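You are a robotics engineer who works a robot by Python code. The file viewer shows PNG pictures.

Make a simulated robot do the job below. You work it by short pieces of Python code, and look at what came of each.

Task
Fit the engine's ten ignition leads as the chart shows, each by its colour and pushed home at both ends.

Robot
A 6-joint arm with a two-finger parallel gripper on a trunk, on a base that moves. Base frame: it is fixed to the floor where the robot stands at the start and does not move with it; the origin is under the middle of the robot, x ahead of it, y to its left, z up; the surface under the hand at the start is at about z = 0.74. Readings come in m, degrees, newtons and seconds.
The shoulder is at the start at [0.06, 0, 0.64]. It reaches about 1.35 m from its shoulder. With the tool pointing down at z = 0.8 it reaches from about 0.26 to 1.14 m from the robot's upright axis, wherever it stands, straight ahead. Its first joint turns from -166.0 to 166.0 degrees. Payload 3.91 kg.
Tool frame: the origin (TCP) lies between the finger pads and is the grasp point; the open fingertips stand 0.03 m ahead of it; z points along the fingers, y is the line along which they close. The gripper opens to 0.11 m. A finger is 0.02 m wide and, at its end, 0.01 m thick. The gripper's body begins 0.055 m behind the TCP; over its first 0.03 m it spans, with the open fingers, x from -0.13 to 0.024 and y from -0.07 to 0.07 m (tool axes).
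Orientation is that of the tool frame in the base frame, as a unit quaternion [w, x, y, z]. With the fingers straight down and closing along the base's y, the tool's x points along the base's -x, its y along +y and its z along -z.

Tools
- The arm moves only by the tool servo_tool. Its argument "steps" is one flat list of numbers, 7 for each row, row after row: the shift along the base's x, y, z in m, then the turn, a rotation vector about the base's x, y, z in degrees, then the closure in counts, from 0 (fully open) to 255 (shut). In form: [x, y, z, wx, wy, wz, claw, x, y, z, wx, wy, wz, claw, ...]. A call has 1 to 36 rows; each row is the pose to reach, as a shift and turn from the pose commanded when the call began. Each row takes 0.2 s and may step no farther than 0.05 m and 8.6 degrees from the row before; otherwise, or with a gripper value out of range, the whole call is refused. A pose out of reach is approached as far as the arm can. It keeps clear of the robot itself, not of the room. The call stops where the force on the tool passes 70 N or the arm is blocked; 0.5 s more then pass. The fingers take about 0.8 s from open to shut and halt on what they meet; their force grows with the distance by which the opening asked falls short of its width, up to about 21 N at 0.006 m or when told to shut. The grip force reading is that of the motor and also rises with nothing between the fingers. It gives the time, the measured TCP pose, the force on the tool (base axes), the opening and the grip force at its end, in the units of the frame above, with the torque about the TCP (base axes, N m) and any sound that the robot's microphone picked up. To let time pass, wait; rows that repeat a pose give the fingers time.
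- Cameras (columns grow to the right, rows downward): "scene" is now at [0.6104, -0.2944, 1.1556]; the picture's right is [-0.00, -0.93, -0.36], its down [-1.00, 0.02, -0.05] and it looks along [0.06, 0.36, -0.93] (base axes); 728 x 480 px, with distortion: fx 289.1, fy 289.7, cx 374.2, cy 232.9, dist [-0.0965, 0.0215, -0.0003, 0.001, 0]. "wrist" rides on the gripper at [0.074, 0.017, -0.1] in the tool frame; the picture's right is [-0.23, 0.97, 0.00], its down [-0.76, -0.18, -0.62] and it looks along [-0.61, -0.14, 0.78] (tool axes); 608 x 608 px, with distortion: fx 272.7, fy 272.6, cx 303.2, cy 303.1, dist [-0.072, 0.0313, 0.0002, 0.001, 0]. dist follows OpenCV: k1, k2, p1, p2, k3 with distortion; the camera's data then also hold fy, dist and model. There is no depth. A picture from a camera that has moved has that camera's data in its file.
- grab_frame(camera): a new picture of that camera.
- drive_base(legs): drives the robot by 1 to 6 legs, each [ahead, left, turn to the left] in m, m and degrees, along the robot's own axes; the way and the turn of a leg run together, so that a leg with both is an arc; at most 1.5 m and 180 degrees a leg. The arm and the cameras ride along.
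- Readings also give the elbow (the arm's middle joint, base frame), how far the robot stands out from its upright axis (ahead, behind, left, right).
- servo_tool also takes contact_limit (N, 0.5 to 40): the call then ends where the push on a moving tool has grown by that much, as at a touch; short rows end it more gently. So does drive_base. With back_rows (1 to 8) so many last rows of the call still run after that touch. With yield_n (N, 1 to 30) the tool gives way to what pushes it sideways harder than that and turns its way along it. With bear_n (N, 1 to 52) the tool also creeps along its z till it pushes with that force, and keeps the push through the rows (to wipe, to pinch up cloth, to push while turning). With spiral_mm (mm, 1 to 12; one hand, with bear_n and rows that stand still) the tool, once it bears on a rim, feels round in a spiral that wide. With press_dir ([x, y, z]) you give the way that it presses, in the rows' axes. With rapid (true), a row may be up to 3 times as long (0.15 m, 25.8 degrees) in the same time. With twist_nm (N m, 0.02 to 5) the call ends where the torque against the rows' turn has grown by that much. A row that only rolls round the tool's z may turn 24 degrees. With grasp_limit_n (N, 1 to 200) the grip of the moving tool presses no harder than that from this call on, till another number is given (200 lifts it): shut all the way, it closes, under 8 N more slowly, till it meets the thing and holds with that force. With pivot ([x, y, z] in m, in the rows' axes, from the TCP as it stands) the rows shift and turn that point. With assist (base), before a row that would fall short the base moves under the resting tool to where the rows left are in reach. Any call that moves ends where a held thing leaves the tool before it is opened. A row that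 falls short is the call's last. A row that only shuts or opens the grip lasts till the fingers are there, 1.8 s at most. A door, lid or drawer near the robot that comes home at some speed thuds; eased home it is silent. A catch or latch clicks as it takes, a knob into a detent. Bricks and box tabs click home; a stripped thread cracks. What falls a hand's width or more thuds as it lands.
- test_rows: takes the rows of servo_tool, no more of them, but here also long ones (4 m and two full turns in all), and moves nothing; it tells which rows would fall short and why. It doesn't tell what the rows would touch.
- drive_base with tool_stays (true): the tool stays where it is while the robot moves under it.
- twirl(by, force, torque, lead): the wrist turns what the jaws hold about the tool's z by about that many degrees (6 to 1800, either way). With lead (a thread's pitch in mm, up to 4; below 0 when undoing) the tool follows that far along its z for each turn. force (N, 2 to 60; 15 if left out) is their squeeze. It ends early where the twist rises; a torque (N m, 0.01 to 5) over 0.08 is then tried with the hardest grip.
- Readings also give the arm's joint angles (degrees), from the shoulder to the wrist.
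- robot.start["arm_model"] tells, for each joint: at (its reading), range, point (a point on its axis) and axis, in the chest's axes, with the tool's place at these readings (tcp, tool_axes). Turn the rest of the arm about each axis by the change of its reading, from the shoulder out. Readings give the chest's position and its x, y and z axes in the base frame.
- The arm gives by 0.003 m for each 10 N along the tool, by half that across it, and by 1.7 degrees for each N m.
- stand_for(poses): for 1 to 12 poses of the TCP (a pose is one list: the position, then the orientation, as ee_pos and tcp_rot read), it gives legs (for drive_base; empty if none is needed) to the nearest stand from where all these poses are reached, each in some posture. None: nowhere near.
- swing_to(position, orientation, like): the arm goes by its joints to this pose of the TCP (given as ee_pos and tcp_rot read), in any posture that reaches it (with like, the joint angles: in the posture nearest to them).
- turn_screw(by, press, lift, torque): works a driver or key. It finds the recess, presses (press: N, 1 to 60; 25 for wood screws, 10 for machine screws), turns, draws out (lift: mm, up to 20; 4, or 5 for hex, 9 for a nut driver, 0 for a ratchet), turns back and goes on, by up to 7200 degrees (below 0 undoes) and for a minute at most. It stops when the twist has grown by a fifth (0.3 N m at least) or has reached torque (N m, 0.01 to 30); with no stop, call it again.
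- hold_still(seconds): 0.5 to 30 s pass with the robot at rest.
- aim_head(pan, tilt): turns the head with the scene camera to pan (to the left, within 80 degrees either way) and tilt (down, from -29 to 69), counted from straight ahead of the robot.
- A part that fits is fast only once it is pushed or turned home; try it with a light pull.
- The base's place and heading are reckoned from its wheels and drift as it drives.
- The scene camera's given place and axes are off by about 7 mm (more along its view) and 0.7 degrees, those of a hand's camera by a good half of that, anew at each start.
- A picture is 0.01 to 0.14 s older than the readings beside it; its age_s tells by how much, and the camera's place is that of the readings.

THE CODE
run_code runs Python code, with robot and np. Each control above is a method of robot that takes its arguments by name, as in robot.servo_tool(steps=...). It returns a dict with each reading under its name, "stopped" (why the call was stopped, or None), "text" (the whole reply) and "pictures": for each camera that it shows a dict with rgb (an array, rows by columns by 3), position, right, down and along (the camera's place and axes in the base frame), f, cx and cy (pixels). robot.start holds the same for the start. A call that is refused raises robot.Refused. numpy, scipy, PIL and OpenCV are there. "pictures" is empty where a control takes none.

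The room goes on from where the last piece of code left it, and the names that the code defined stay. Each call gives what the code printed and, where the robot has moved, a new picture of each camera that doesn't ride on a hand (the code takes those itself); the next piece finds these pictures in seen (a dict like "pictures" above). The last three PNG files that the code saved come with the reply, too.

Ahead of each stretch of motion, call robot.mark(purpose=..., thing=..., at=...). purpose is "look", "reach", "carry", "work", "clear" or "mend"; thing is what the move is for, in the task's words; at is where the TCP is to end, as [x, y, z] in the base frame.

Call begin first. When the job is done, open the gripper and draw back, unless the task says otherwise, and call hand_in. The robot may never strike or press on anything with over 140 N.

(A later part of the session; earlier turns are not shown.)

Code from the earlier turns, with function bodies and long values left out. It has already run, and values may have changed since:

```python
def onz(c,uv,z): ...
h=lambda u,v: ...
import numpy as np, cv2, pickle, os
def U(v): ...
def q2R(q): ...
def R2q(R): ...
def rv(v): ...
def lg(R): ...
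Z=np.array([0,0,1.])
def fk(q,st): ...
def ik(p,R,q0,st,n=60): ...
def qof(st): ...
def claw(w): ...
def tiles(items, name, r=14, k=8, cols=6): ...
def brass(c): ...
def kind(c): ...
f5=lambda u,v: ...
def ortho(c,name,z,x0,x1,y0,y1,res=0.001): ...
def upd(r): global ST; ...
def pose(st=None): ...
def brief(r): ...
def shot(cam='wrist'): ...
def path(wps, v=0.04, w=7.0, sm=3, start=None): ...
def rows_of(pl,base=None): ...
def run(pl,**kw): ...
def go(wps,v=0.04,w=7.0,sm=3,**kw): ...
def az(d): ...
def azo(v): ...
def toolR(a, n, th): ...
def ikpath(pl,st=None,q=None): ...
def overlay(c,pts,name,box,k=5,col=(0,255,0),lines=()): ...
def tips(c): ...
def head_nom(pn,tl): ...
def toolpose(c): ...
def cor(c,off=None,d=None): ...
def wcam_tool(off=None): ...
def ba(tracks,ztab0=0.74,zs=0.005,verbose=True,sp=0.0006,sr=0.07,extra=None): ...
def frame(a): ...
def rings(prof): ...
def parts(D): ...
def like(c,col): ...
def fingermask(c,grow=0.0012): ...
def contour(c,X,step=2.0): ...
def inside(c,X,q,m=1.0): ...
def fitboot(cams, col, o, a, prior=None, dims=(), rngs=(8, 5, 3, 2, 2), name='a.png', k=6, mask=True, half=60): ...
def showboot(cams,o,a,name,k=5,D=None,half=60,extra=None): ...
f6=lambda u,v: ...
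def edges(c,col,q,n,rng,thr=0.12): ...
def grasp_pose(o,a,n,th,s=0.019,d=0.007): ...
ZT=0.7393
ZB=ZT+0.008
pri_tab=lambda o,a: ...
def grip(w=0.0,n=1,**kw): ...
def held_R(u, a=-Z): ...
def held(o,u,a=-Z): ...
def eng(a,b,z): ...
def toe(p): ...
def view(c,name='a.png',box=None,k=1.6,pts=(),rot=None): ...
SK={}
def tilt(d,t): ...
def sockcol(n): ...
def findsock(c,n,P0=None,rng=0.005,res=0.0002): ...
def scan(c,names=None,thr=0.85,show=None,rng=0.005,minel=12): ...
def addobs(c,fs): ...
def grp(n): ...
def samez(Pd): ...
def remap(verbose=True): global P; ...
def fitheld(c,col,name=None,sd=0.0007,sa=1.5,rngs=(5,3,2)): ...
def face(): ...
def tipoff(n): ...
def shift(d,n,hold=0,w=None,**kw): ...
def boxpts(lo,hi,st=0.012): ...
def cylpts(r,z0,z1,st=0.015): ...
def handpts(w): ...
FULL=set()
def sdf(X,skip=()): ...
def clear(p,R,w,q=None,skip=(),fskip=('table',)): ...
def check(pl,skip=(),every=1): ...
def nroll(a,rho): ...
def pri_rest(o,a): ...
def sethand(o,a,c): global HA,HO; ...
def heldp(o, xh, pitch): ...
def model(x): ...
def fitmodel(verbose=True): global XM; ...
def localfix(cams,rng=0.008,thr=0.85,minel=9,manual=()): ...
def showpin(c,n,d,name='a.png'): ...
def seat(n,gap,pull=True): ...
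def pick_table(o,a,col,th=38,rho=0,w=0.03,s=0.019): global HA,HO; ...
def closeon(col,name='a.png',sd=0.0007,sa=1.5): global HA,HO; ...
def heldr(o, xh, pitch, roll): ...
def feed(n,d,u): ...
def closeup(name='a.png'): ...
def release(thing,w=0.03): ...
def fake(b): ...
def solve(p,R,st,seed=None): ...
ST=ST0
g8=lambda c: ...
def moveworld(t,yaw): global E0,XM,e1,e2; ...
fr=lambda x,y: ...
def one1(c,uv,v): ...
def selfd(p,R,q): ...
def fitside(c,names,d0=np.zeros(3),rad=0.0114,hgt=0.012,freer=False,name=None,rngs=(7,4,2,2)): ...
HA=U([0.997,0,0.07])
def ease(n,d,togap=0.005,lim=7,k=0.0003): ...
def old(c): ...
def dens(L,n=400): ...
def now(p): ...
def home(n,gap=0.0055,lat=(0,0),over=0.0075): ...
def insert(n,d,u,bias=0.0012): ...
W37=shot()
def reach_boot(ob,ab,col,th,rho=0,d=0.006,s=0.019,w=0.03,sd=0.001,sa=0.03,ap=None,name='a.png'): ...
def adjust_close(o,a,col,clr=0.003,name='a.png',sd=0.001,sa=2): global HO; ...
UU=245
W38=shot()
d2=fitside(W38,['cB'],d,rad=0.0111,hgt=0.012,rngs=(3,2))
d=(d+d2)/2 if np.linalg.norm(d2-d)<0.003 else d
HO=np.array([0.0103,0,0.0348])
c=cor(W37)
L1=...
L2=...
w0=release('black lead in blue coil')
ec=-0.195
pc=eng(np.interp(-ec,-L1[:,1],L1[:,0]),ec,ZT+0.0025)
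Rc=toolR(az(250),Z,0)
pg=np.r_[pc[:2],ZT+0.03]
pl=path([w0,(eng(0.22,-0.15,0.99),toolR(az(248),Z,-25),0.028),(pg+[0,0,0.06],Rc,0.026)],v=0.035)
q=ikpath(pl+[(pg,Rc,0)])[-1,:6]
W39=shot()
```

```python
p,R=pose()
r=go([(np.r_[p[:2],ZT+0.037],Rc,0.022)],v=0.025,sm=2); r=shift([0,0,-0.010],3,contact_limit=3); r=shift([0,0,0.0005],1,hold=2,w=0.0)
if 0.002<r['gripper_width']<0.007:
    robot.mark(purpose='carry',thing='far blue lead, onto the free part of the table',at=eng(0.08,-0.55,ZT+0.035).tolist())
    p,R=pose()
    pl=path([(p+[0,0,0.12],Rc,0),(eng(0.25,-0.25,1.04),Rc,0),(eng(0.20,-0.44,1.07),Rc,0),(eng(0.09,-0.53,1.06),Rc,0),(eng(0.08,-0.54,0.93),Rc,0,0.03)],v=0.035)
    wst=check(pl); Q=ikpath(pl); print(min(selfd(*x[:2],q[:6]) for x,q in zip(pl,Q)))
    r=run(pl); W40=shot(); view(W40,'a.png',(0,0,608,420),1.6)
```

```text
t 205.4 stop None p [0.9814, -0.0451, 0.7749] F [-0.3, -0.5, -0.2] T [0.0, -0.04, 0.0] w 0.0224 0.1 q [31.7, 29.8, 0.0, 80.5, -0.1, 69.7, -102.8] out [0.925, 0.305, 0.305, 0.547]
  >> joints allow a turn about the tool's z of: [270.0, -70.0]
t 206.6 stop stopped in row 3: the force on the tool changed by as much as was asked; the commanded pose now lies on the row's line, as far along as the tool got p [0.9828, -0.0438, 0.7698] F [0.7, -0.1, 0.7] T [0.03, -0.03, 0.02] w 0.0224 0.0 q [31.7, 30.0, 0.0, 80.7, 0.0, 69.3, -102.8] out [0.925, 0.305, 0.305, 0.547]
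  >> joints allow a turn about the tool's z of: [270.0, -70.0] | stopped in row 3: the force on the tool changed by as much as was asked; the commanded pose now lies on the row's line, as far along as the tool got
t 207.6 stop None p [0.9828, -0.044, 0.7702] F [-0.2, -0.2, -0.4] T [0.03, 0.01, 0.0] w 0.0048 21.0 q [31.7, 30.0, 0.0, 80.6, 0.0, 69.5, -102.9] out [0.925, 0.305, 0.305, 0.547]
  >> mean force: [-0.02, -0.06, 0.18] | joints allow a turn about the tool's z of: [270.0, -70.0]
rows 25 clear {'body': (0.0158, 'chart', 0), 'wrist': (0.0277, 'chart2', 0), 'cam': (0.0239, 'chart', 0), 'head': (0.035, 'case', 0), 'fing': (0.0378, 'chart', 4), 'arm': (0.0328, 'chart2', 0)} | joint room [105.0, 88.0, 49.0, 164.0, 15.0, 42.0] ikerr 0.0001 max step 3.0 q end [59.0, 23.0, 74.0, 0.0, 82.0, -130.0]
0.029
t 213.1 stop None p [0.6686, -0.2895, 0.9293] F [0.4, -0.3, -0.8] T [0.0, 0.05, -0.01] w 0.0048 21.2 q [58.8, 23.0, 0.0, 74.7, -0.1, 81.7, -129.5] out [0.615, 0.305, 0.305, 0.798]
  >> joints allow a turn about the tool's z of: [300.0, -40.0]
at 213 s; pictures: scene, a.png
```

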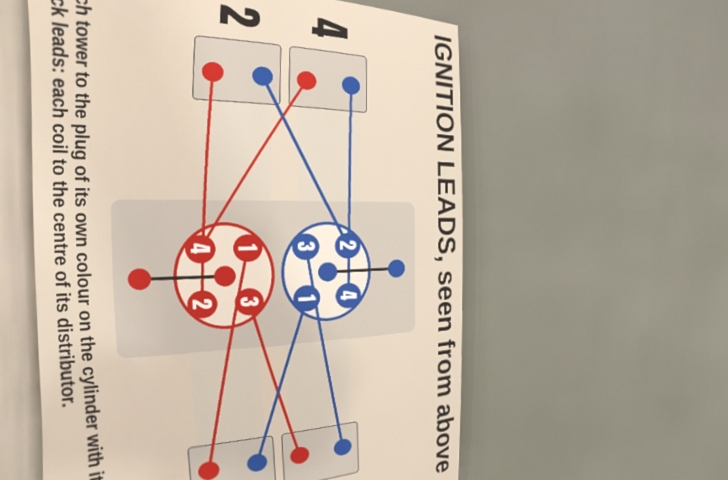

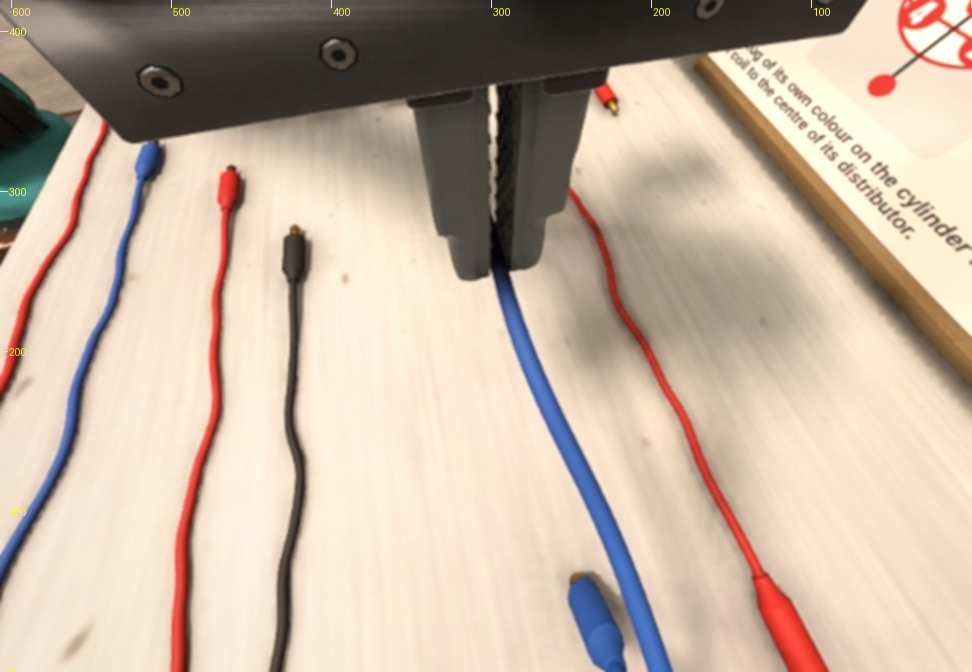

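```python
r=go([(eng(0.07,-0.60,0.85),Rc,0),(eng(0.06,-0.635,ZT+0.036),Rc,0)],v=0.025)
r=grip(0.024); p,R=pose()
og=eng(0.07,-0.44,ZB); pg,Rg=grasp_pose(og,az(70),Z,38)
robot.mark(purpose='reach',thing='blue lead, first end',at=pg.tolist())
pl=path([(p+[0,0,0.07],R,0.028),(eng(0.06,-0.55,0.90),toolR(az(160),Z,0),0.03),(pg+[0,0,0.10],Rg,0.032)],w=8)
wst=check(pl); Q=ikpath(pl); print(min(selfd(*x[:2],q[:6]) for x,q in zip(pl,Q)))
r=run(pl); W41=shot(); view(W41,'a.png',(0,0,608,420),1.6,[[og]])
```

```text
t 215.5 stop None p [0.6131, -0.376, 0.7776] F [0.2, 0.2, -0.4] T [0.04, 0.02, 0.01] w 0.0048 20.9 q [64.7, 30.7, 0.0, 78.8, 0.0, 70.0, -135.9] out [0.561, 0.305, 0.305, 0.885]
  >> joints allow a turn about the tool's z of: [300.0, -30.0]
t 216.0 stop None p [0.6129, -0.3763, 0.7779] F [-0.7, 1.0, -0.1] T [0.02, 0.02, -0.01] w 0.0241 0.2 q [64.8, 30.8, 0.0, 78.5, 0.3, 70.6, -136.1] out [0.561, 0.305, 0.305, 0.886]
  >> mean force: [0.15, 0.09, -0.03] | joints allow a turn about the tool's z of: [300.0, -30.0]
rows 28 clear {'body': (0.1062, 'table', 0), 'wrist': (0.1712, 'table', 0), 'cam': (0.1347, 'table', 0), 'head': (0.1131, 'table', 27), 'fing': (0.1694, 'rcov', 27), 'arm': (0.1561, 'pulley', 21)} | joint room [99.0, 87.0, 69.0, 137.0, 14.0, 36.0] ikerr 0.0001 max step 8.0 q end [62.0, 28.0, 78.0, 27.0, 100.0, 45.0]
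0.044
t 222.2 stop None p [0.681, -0.221, 0.8685] F [-0.2, -0.1, 0.4] T [-0.02, -0.01, 0.0] w 0.031 0.1 q [62.1, 27.6, 0.0, 78.6, 27.1, 101.0, 45.2] out [0.55, 0.305, 0.305, 0.824]
  >> joints allow a turn about the tool's z of: [120.0, -210.0]
at 222 s; pictures: scene, a.png
```

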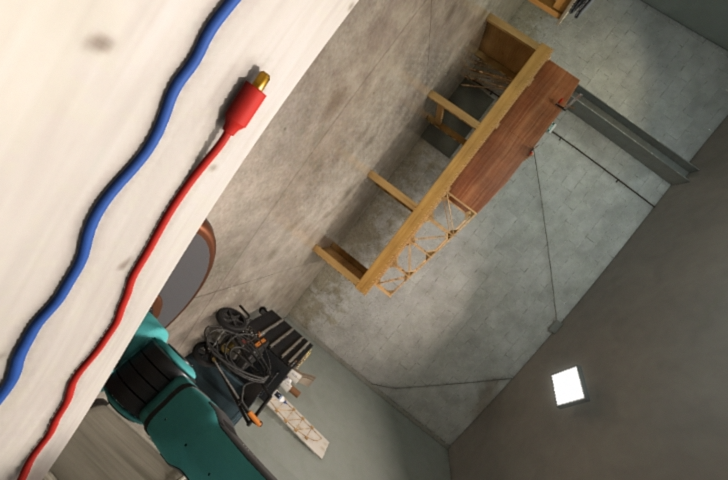

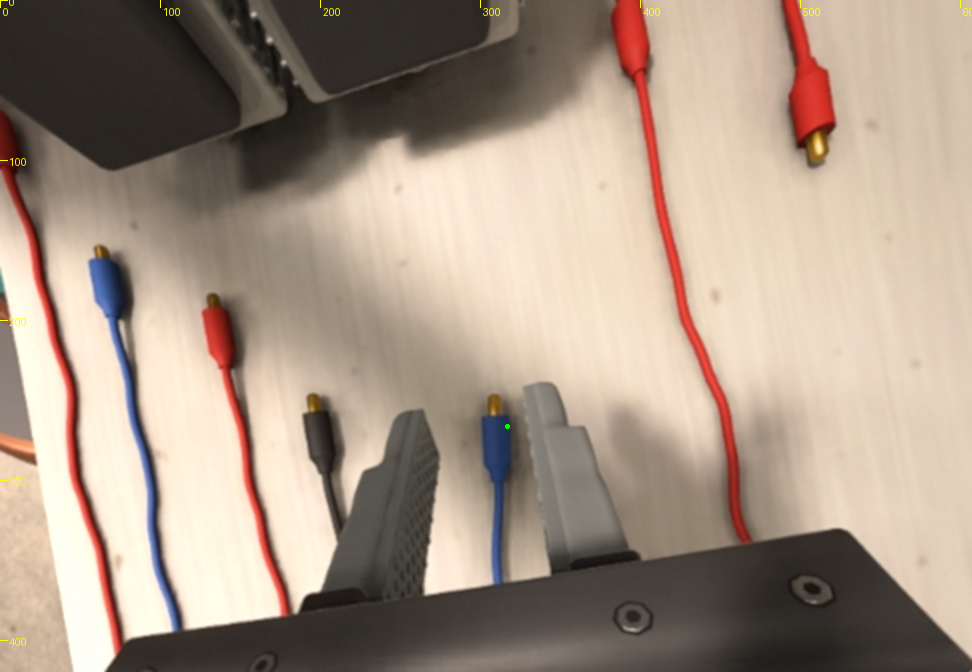

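```python
c=cor(W41); o0=onz(c,(309.5,260),ZB); a0=o0-onz(c,(311,300),ZB)
o,a,_=fitboot([c],'blue',o0,a0,prior=pri_tab,rngs=(6,4,2),name=None)
c,o,a=pick_table(o,a,'blue',w=0.03)
if abs((o-pose()[0])@pose()[1][:,1])<0.004: c=adjust_close(o,a,'blue',clr=0.002,sd=0.0007,sa=1.5)
```

```text
fit o [ 0.6895 -0.1865  0.7473] a [0.4598 0.888  0.002 ] az 62.6 el 0.1 n 87 med 0.12 sd mm [0.1 0.2 0.3] deg [0.6 0.4] {} bias [0.1 0.2]
t 223.7 stop None p [0.6775, -0.2122, 0.7769] F [-0.1, 0.0, 0.8] T [-0.02, 0.03, 0.01] w 0.031 0.0 q [63.0, 27.8, 0.0, 88.3, 30.0, 88.6, 45.9] out [0.54, 0.305, 0.305, 0.807]
  >> joints allow a turn about the tool's z of: [120.0, -210.0]
t 225.1 stop stopped in row 3: the force on the tool changed by as much as was asked; the commanded pose now lies on the row's line, as far along as the tool got p [0.6773, -0.2122, 0.7704] F [-0.1, 0.0, 0.2] T [-0.03, -0.01, -0.01] w 0.031 0.1 q [63.0, 28.1, 0.0, 88.7, 30.0, 88.0, 45.7] out [0.54, 0.305, 0.305, 0.807]
  >> joints allow a turn about the tool's z of: [120.0, -210.0] | stopped in row 3: the force on the tool changed by as much as was asked; the commanded pose now lies on the row's line, as far along as the tool got
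finger low 0.7408
fit o [ 0.6908 -0.1866  0.7486] a [0.4653 0.8852 0.0062] az 62.3 el 0.4 n 147 med 0.16 sd mm [0.1 0.1 0.3] deg [0.5 0.2] {} bias [0.  0.2]
before closing [ 0.0093 -0.0001  0.035 ] [ 0.7908 -0.0004  0.6121]
theta 37.74363516495248
corner clearance mm 2.5 shift [-0.  0. -0.]
t 225.7 stop None p [0.6771, -0.2123, 0.7702] F [-0.3, -0.4, 0.4] T [0.01, 0.03, 0.02] w 0.0146 21.7 q [63.0, 28.2, 0.0, 88.6, 29.9, 88.1, 45.7] out [0.54, 0.305, 0.305, 0.807]
  >> mean force: [-0.47, 0.0, 0.71] | joints allow a turn about the tool's z of: [120.0, -210.0]
fit o [ 0.6909 -0.1867  0.7484] a [0.4639 0.8856 0.0213] az 62.4 el 1.2 n 66 med 0.14 sd mm [0.1 0.2 0.7] deg [1.2 0.4] {} bias [-0.2  0.1]
in tool [0.0095 0.0002 0.0351] [ 0.7997 -0.0016  0.6004] shift mm (a,n,y) [0.2 0.  0.2] lean [ 0.8 -0.1]
corner clearance mm 2.7
at 226 s; pictures: scene, a.png
```

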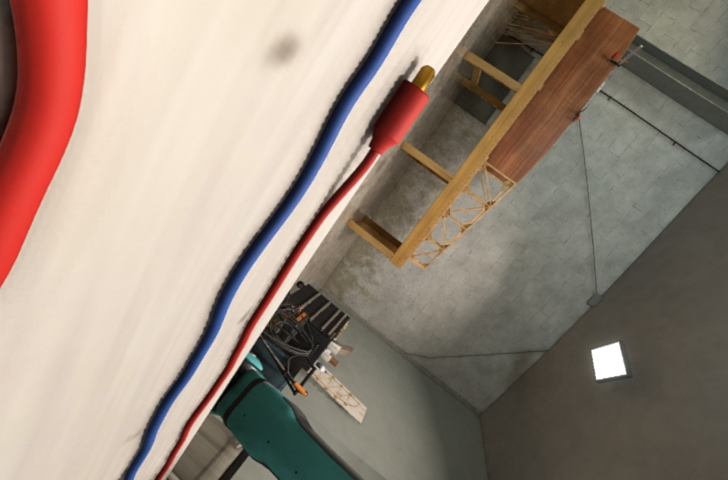

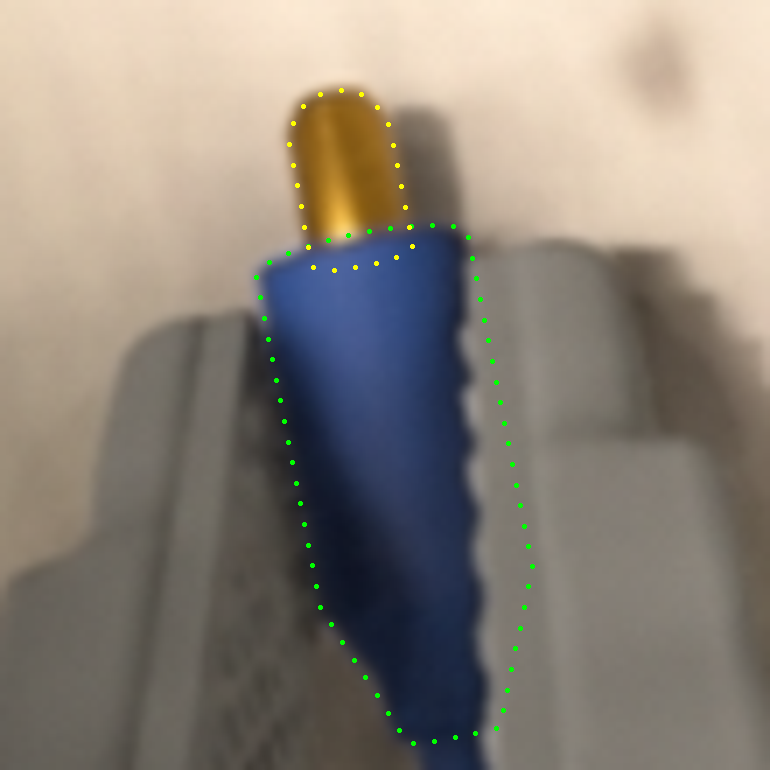

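```python
import inspect
print(pose())
print(HO,HA,FULL)
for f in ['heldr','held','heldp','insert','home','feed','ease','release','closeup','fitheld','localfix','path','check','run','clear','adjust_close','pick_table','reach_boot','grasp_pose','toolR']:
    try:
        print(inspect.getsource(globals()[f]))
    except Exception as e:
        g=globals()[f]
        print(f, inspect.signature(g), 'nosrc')
```

```text
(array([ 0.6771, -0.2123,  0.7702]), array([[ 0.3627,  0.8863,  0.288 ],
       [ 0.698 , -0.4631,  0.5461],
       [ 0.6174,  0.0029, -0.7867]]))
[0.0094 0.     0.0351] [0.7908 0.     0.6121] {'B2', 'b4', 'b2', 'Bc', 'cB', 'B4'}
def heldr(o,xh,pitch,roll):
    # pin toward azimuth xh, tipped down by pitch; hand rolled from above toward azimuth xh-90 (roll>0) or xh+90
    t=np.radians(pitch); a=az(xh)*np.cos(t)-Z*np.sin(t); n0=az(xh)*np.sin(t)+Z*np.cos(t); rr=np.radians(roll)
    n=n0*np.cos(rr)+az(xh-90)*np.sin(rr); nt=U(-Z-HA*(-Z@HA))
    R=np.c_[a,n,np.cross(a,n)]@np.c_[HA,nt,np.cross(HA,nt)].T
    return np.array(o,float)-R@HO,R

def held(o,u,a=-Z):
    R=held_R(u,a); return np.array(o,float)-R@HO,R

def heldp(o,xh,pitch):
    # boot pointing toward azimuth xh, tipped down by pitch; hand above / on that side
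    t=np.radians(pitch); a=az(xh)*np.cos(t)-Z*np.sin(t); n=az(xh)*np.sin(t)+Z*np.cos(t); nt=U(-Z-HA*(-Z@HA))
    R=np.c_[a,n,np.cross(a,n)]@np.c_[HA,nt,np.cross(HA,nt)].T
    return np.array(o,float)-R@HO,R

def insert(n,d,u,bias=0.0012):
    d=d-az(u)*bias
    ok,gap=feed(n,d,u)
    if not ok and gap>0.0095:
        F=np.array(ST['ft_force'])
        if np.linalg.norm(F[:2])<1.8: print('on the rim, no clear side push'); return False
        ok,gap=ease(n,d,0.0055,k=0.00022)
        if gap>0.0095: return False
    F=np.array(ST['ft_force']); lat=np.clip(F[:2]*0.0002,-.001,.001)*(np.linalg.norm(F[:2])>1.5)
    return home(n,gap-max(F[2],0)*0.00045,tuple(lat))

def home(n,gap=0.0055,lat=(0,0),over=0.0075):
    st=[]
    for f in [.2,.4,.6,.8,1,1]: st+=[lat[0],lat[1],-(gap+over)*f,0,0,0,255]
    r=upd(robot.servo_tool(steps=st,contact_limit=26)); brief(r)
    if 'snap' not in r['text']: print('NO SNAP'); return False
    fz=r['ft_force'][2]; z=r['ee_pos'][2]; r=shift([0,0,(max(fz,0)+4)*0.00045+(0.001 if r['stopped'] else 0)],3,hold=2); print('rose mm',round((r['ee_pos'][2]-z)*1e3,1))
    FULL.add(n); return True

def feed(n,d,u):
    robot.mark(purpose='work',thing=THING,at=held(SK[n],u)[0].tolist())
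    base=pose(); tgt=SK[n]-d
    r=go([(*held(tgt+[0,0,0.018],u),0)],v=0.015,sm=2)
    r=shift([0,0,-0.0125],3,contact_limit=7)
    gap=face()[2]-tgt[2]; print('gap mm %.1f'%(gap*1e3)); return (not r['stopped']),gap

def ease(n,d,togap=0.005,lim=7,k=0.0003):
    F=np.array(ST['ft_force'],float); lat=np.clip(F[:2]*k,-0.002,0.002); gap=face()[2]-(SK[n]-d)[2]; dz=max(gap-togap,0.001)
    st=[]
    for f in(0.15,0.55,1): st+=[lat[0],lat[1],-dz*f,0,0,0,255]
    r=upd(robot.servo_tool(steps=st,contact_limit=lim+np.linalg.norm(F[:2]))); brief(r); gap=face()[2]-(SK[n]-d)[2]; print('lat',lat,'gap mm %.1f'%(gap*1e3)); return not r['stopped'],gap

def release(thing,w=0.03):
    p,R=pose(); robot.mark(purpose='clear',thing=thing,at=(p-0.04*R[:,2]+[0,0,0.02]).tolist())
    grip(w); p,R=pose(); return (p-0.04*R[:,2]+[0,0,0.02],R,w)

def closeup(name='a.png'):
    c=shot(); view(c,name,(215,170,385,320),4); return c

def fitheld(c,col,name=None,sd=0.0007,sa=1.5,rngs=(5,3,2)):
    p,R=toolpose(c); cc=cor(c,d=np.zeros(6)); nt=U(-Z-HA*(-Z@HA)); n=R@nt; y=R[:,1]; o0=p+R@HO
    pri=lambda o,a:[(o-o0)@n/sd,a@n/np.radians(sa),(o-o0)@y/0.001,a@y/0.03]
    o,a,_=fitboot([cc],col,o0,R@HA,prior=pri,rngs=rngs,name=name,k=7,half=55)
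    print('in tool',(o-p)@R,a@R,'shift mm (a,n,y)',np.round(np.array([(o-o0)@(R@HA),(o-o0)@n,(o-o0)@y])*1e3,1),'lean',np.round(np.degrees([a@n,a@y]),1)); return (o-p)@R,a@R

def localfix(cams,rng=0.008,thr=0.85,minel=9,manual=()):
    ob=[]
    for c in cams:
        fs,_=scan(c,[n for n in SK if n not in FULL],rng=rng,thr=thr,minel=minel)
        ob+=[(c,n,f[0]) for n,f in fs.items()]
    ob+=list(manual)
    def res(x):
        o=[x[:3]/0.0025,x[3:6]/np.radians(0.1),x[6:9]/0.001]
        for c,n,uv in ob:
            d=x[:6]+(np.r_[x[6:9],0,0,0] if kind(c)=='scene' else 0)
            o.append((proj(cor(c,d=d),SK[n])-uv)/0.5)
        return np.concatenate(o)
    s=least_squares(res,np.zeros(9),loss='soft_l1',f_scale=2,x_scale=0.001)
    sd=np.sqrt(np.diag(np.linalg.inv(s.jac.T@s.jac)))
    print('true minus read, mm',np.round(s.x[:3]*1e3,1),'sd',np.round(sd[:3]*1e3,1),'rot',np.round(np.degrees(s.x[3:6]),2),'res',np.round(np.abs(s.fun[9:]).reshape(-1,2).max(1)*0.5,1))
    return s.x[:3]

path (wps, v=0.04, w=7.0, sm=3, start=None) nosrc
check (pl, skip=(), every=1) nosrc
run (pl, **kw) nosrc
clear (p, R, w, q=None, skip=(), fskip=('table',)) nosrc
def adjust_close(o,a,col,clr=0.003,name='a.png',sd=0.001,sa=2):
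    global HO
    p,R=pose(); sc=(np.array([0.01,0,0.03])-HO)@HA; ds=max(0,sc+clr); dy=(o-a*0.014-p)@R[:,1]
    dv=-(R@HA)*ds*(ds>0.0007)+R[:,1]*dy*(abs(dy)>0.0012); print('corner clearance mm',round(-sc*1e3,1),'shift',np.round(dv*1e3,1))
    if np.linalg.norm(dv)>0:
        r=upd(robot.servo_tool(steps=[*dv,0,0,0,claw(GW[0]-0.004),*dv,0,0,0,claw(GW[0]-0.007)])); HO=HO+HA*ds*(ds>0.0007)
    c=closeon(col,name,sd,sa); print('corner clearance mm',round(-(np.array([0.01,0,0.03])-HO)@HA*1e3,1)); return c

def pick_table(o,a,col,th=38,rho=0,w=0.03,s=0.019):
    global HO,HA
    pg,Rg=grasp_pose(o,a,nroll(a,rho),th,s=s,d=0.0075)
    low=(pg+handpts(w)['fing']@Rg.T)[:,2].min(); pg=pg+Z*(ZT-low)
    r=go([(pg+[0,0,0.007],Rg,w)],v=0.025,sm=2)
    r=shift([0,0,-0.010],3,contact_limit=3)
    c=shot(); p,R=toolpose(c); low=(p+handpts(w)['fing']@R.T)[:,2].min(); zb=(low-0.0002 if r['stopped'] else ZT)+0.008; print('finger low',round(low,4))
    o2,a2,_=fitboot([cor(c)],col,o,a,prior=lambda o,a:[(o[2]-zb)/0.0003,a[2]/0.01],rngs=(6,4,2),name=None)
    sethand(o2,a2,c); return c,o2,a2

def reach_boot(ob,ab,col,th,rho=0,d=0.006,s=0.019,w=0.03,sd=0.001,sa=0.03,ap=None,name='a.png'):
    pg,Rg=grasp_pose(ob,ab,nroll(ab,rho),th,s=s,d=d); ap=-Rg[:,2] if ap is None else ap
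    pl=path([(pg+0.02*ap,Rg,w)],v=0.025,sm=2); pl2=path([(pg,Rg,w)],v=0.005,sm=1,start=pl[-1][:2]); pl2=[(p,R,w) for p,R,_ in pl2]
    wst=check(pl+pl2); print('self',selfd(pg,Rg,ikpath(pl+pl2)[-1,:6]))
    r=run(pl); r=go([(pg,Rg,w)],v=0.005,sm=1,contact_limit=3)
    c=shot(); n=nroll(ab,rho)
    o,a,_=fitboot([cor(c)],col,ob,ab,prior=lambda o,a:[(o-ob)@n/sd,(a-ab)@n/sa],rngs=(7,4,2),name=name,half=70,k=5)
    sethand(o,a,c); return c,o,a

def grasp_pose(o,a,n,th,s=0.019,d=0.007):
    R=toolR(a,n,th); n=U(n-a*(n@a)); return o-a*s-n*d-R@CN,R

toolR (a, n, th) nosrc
at 226 s; pictures: none, as the robot has not moved
```

```python
W=shot(); S=shot('scene')
from PIL import Image
Image.fromarray(W['rgb']).resize((1216,1216),Image.LANCZOS).save('a.png'); Image.fromarray(S['rgb']).resize((1456,960),Image.LANCZOS).save('b.png')
print(toe(face()), ST['joints'] if 'joints' in ST else ST.keys())
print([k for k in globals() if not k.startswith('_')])
```

```text
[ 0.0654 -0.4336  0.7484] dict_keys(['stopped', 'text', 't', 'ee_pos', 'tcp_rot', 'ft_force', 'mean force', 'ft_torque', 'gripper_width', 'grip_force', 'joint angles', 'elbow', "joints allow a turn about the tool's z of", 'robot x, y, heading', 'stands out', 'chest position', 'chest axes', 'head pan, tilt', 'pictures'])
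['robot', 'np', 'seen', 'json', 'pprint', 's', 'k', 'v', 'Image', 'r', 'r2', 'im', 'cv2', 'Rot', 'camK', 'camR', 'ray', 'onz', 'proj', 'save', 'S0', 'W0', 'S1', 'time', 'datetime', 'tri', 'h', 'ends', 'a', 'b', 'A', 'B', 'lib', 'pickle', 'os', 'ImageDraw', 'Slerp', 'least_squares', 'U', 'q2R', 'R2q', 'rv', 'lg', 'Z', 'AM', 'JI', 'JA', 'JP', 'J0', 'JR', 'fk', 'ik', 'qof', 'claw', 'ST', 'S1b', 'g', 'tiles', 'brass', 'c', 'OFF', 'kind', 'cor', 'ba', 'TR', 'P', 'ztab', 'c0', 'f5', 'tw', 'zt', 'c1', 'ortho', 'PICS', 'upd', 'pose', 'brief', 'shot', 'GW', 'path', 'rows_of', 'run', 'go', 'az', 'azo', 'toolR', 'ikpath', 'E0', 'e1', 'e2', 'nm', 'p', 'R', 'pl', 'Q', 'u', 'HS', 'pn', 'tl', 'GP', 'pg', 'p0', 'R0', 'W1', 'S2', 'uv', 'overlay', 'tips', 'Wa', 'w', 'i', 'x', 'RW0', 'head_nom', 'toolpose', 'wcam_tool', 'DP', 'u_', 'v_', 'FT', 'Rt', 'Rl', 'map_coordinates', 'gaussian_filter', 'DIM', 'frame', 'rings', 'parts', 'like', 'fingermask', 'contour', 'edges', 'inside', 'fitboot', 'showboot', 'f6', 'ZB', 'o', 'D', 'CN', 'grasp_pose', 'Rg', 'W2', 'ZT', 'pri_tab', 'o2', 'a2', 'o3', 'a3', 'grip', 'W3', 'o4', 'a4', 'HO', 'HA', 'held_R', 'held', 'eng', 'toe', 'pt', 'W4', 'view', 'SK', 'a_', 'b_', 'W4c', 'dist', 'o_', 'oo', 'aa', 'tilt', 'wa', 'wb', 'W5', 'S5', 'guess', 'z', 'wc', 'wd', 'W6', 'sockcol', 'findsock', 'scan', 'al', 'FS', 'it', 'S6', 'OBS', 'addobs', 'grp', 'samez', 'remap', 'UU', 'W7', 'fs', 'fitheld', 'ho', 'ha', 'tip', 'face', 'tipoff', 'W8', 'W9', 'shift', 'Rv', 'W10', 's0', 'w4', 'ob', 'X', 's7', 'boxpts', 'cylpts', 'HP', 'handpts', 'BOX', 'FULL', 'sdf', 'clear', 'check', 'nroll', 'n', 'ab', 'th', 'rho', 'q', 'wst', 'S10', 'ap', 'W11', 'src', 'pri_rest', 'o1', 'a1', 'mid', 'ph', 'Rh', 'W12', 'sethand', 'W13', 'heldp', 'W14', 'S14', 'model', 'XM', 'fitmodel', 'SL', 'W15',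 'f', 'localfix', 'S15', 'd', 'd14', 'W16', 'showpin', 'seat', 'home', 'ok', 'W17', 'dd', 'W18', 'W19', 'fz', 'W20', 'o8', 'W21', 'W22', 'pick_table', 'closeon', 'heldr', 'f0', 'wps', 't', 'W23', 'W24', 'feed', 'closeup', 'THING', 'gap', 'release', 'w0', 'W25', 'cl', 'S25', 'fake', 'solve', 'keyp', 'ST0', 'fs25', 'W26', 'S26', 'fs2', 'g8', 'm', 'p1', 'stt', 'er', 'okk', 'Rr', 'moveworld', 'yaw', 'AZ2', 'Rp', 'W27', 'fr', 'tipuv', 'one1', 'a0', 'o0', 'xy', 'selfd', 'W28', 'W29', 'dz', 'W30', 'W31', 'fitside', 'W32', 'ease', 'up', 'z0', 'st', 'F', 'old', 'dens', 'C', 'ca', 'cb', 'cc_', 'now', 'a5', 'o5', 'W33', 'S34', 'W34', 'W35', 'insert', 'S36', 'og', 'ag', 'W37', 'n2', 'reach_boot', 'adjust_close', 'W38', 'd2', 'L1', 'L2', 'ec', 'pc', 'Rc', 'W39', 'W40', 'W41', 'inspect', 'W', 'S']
at 226 s; pictures: a.png, b.png
```

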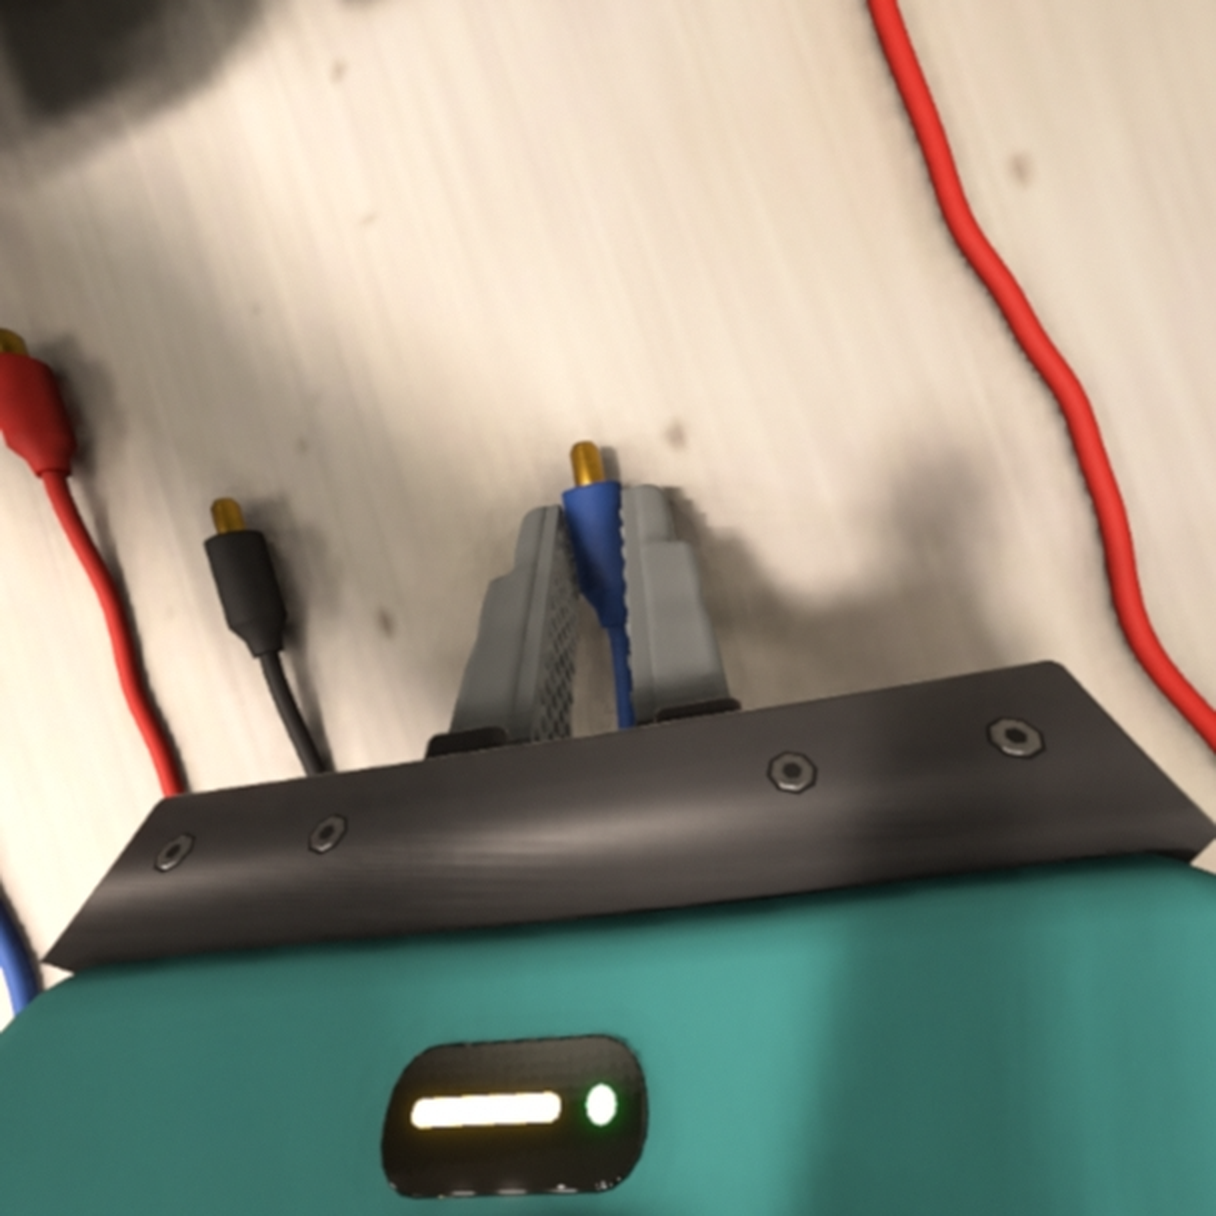

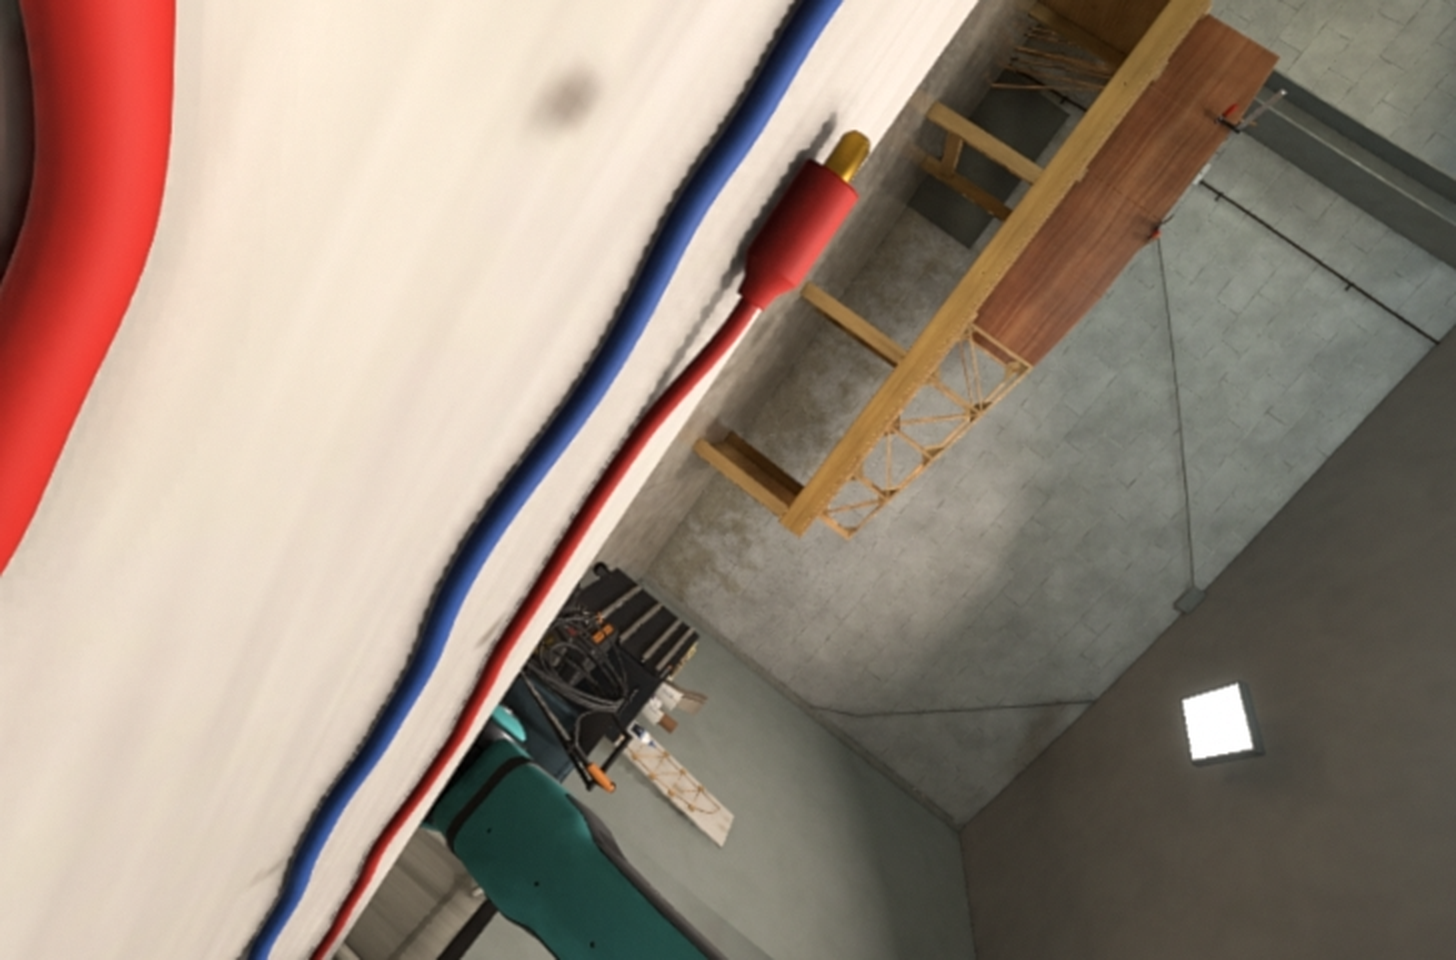

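```python
f0=face(); UU=157
wps=[(*heldr(f0+0.03*Z,62,0,-3),0),(*heldr(eng(.06,-.42,.86),66,0,-40),0),(*heldr(eng(.055,-.38,.98),67,10,-82),0),(*heldr(eng(.055,-.27,1.09),67,35,-90),0),(*heldr(eng(.052,-.09,1.11),67,52,-90),0)]
pl=path(wps); print(len(pl)); wst=check(pl); print(wst)
wps2=[(*heldr(eng(.043,.0,1.04),67,72,-90),0),(*held(SK['B3']+0.045*Z,UU),0)]
pl2=path(wps2,start=pl[-1][:2]); print(len(pl2)); print(check(pl2))
Q=ikpath(pl+pl2); print(np.round(Q[::4],1)); print(min(selfd(p,R,q[:6]) for (p,R,_),q in zip(pl+pl2,Q)))
```

```text
24
rows 24 clear {'body': (0.0685, 'table', 0), 'wrist': (0.1069, 'table', 0), 'cam': (0.147, 'table', 0), 'head': (0.0221, 'table', 0), 'fing': (0.1354, 'rcov', 10), 'arm': (0.1484, 'table', 0)} | joint room [95.0, 70.0, 39.0, 85.0, 27.0, 127.0] ikerr 0.0001 max step 6.0 q end [40.0, -14.0, 108.0, 54.0, 48.0, -23.0]
{'body': (0.0685, 'table', 0), 'wrist': (0.1069, 'table', 0), 'cam': (0.147, 'table', 0), 'head': (0.0221, 'table', 0), 'fing': (0.1354, 'rcov', 10), 'arm': (0.1484, 'table', 0)}
8
rows 8 clear {'body': (0.0887, 'R1', 7), 'wrist': (0.1095, 'R4', 7), 'cam': (0.0521, 'R4', 7), 'head': (0.1404, 'Bc', 7), 'fing': (0.0228, 'Bc', 7), 'arm': (0.1481, 'R4', 7)} | joint room [125.0, 67.0, 27.0, 112.0, 69.0, 149.0] ikerr 0.0001 max step 16.0 q end [11.0, -17.0, 120.0, -19.0, 26.0, 23.0]
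{'body': (0.0887, 'R1', 7), 'wrist': (0.1095, 'R4', 7), 'cam': (0.0521, 'R4', 7), 'head': (0.1404, 'Bc', 7), 'fing': (0.0228, 'Bc', 7), 'arm': (0.1481, 'R4', 7)}
[[ 63.   27.7  88.3  30.5  88.   45.3   0. ]
 [ 65.8  20.8  93.6  43.3  81.2  27.3   0. ]
 [ 68.3  14.9  99.8  60.6  77.4   2.9   0. ]
 [ 69.    9.9 104.3  77.3  78.3 -21.2   0. ]
 [ 63.2   0.1 104.2  74.7  71.6 -31.6   0. ]
 [ 49.8 -10.  107.   63.8  56.9 -29.7   0. ]
 [ 38.6 -14.3 108.9  52.3  46.2 -22.8   0. ]
 [ 19.7 -17.2 116.6  12.9  28.    0.1   0. ]]
0.057
at 226 s; pictures: none, as the robot has not moved
```

```python
THING='blue lead, tower 3 to cylinder 3'
robot.mark(purpose='carry',thing=THING,at=held(SK['B3']+0.045*Z,UU)[0].tolist())
r=run(pl); S42=shot('scene'); W42=shot()
Image.fromarray(W42['rgb']).resize((1216,1216),Image.LANCZOS).save('a.png'); Image.fromarray(S42['rgb']).resize((1456,960),Image.LANCZOS).save('b.png')
```

```text
t 231.0 stop None p [0.7715, 0.1329, 1.134] F [0.8, -0.6, -0.8] T [0.0, 0.02, -0.01] w 0.0147 20.8 q [40.6, -13.8, 0.0, 108.0, 54.8, 48.5, -23.5] out [0.62, 0.305, 0.305, 0.443]
  >> joints allow a turn about the tool's z of: [190.0, -150.0]
at 232 s; pictures: scene, a.png, b.png
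```

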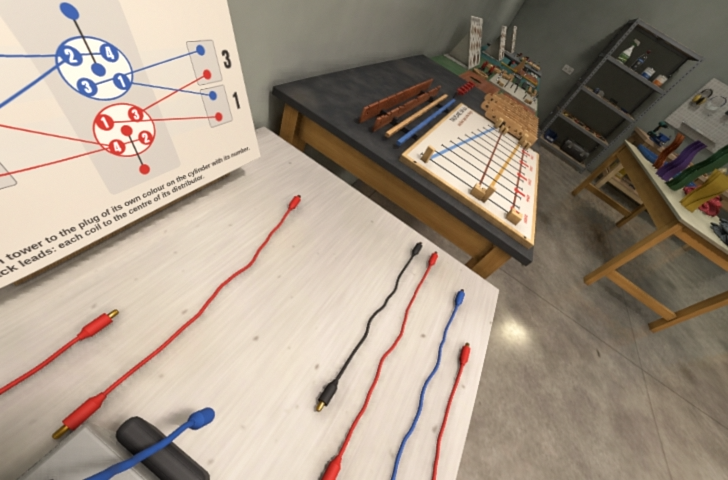

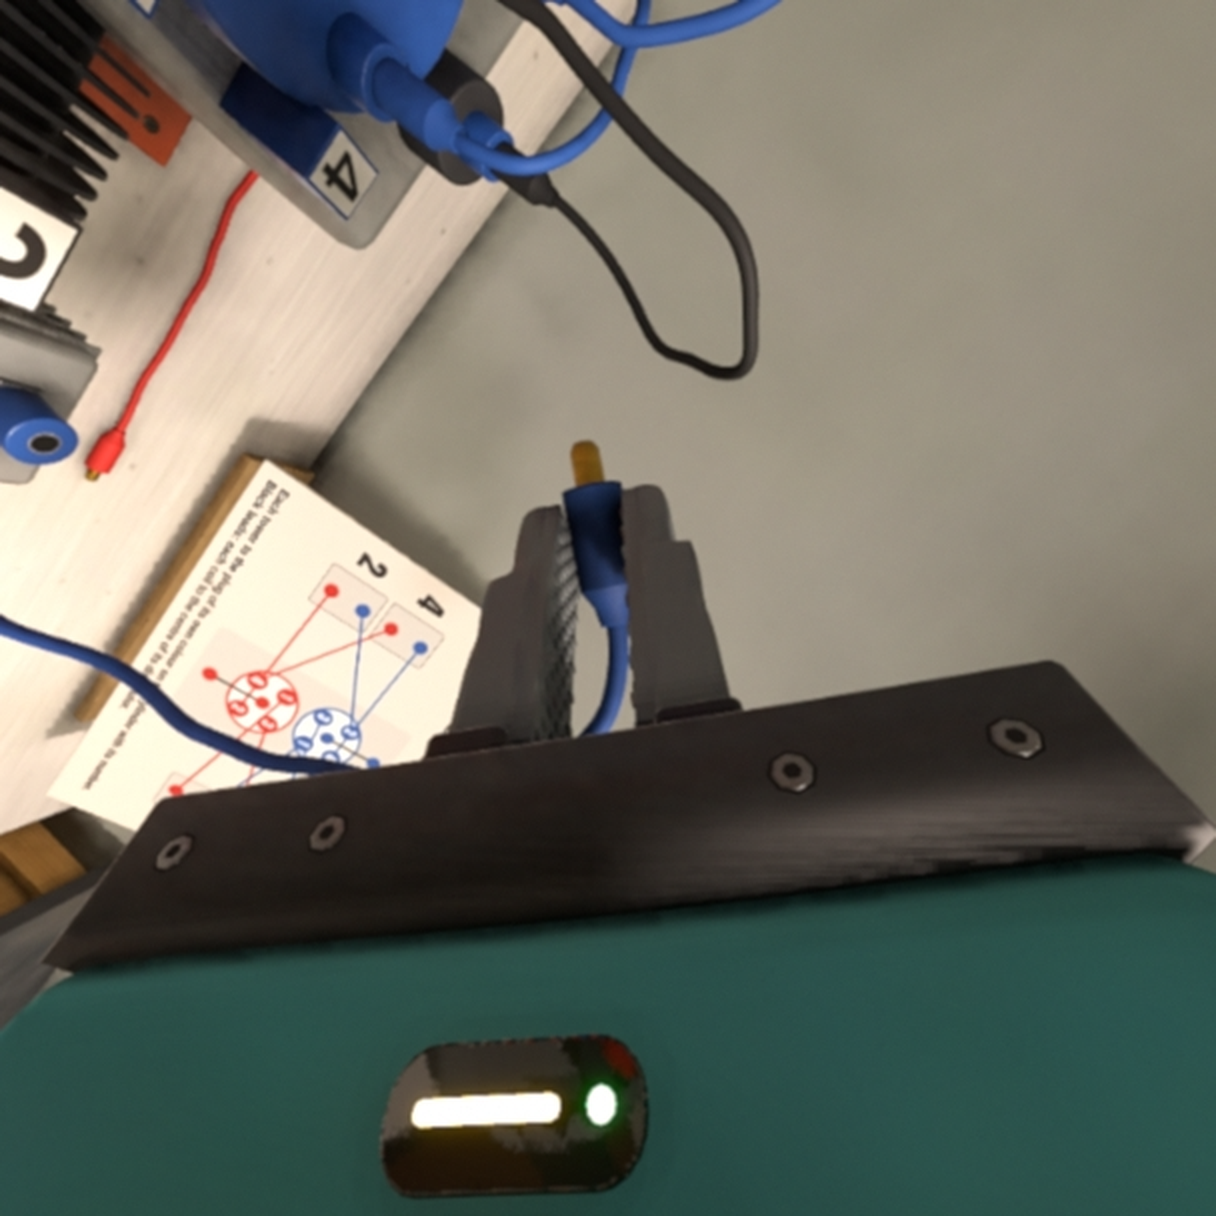

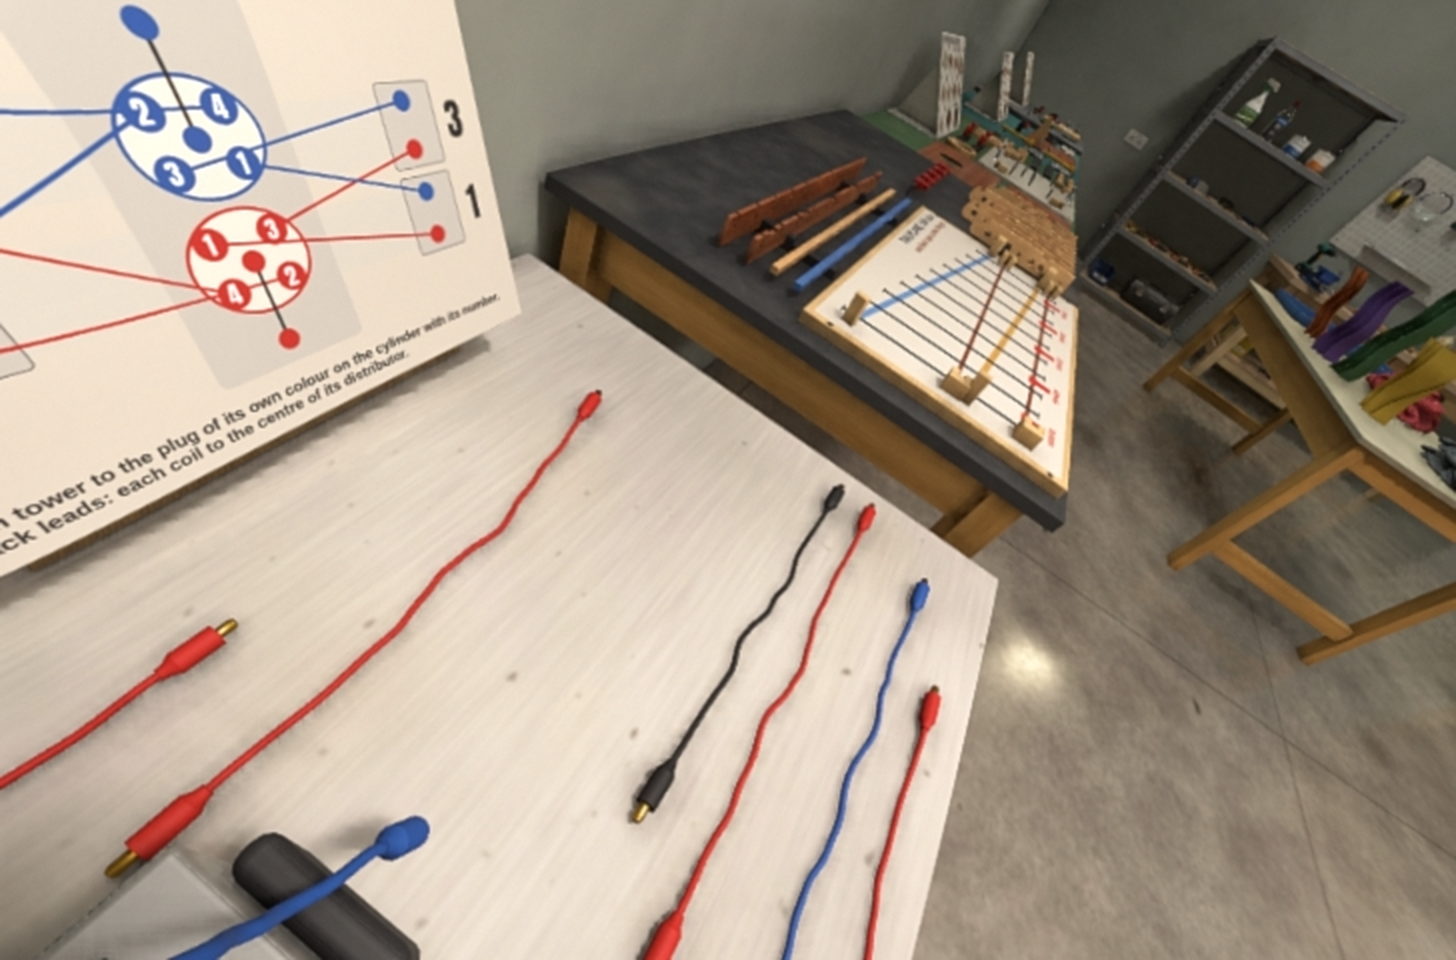

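```python
pl2=path(wps2); r=run(pl2); W43=shot(); S43=shot('scene')
d=localfix([W43]); ho,ha=fitheld(W43,'blue',name='c.png')
Image.fromarray(W43['rgb']).resize((1216,1216),Image.LANCZOS).save('a.png')
```

```text
t 234.3 stop None p [0.8103, 0.2678, 1.017] F [-0.1, -0.2, -1.0] T [0.02, 0.02, -0.02] w 0.0147 20.9 q [11.8, -16.7, 0.0, 119.7, -18.4, 26.2, 22.9] out [0.655, 0.305, 0.305, 0.305]
  >> joints allow a turn about the tool's z of: [150.0, -190.0]
{'B3': (0.93, [0.4, -1.8]), 'B1': (0.95, [0.2, -2.2])}
true minus read, mm [ 0.6  1.2 -0.6] sd [0.7 0.6 0.5] rot [ 0. -0.  0.] res [0. 0.]
fit o [0.8307 0.2592 0.9884] a [-0.0032 -0.0155 -0.9999] az 258.4 el -89.1 n 62 med 0.28 sd mm [0.6 0.4 0.3] deg [0.7 1.1] {} bias [-0.1  0.7]
in tool [0.0091 0.     0.035 ] [ 0.7903 -0.0164  0.6125] shift mm (a,n,y) [-0.3 -0.1  0. ] lean [-0.  -0.9]
at 235 s; pictures: scene, c.png, a.png
```

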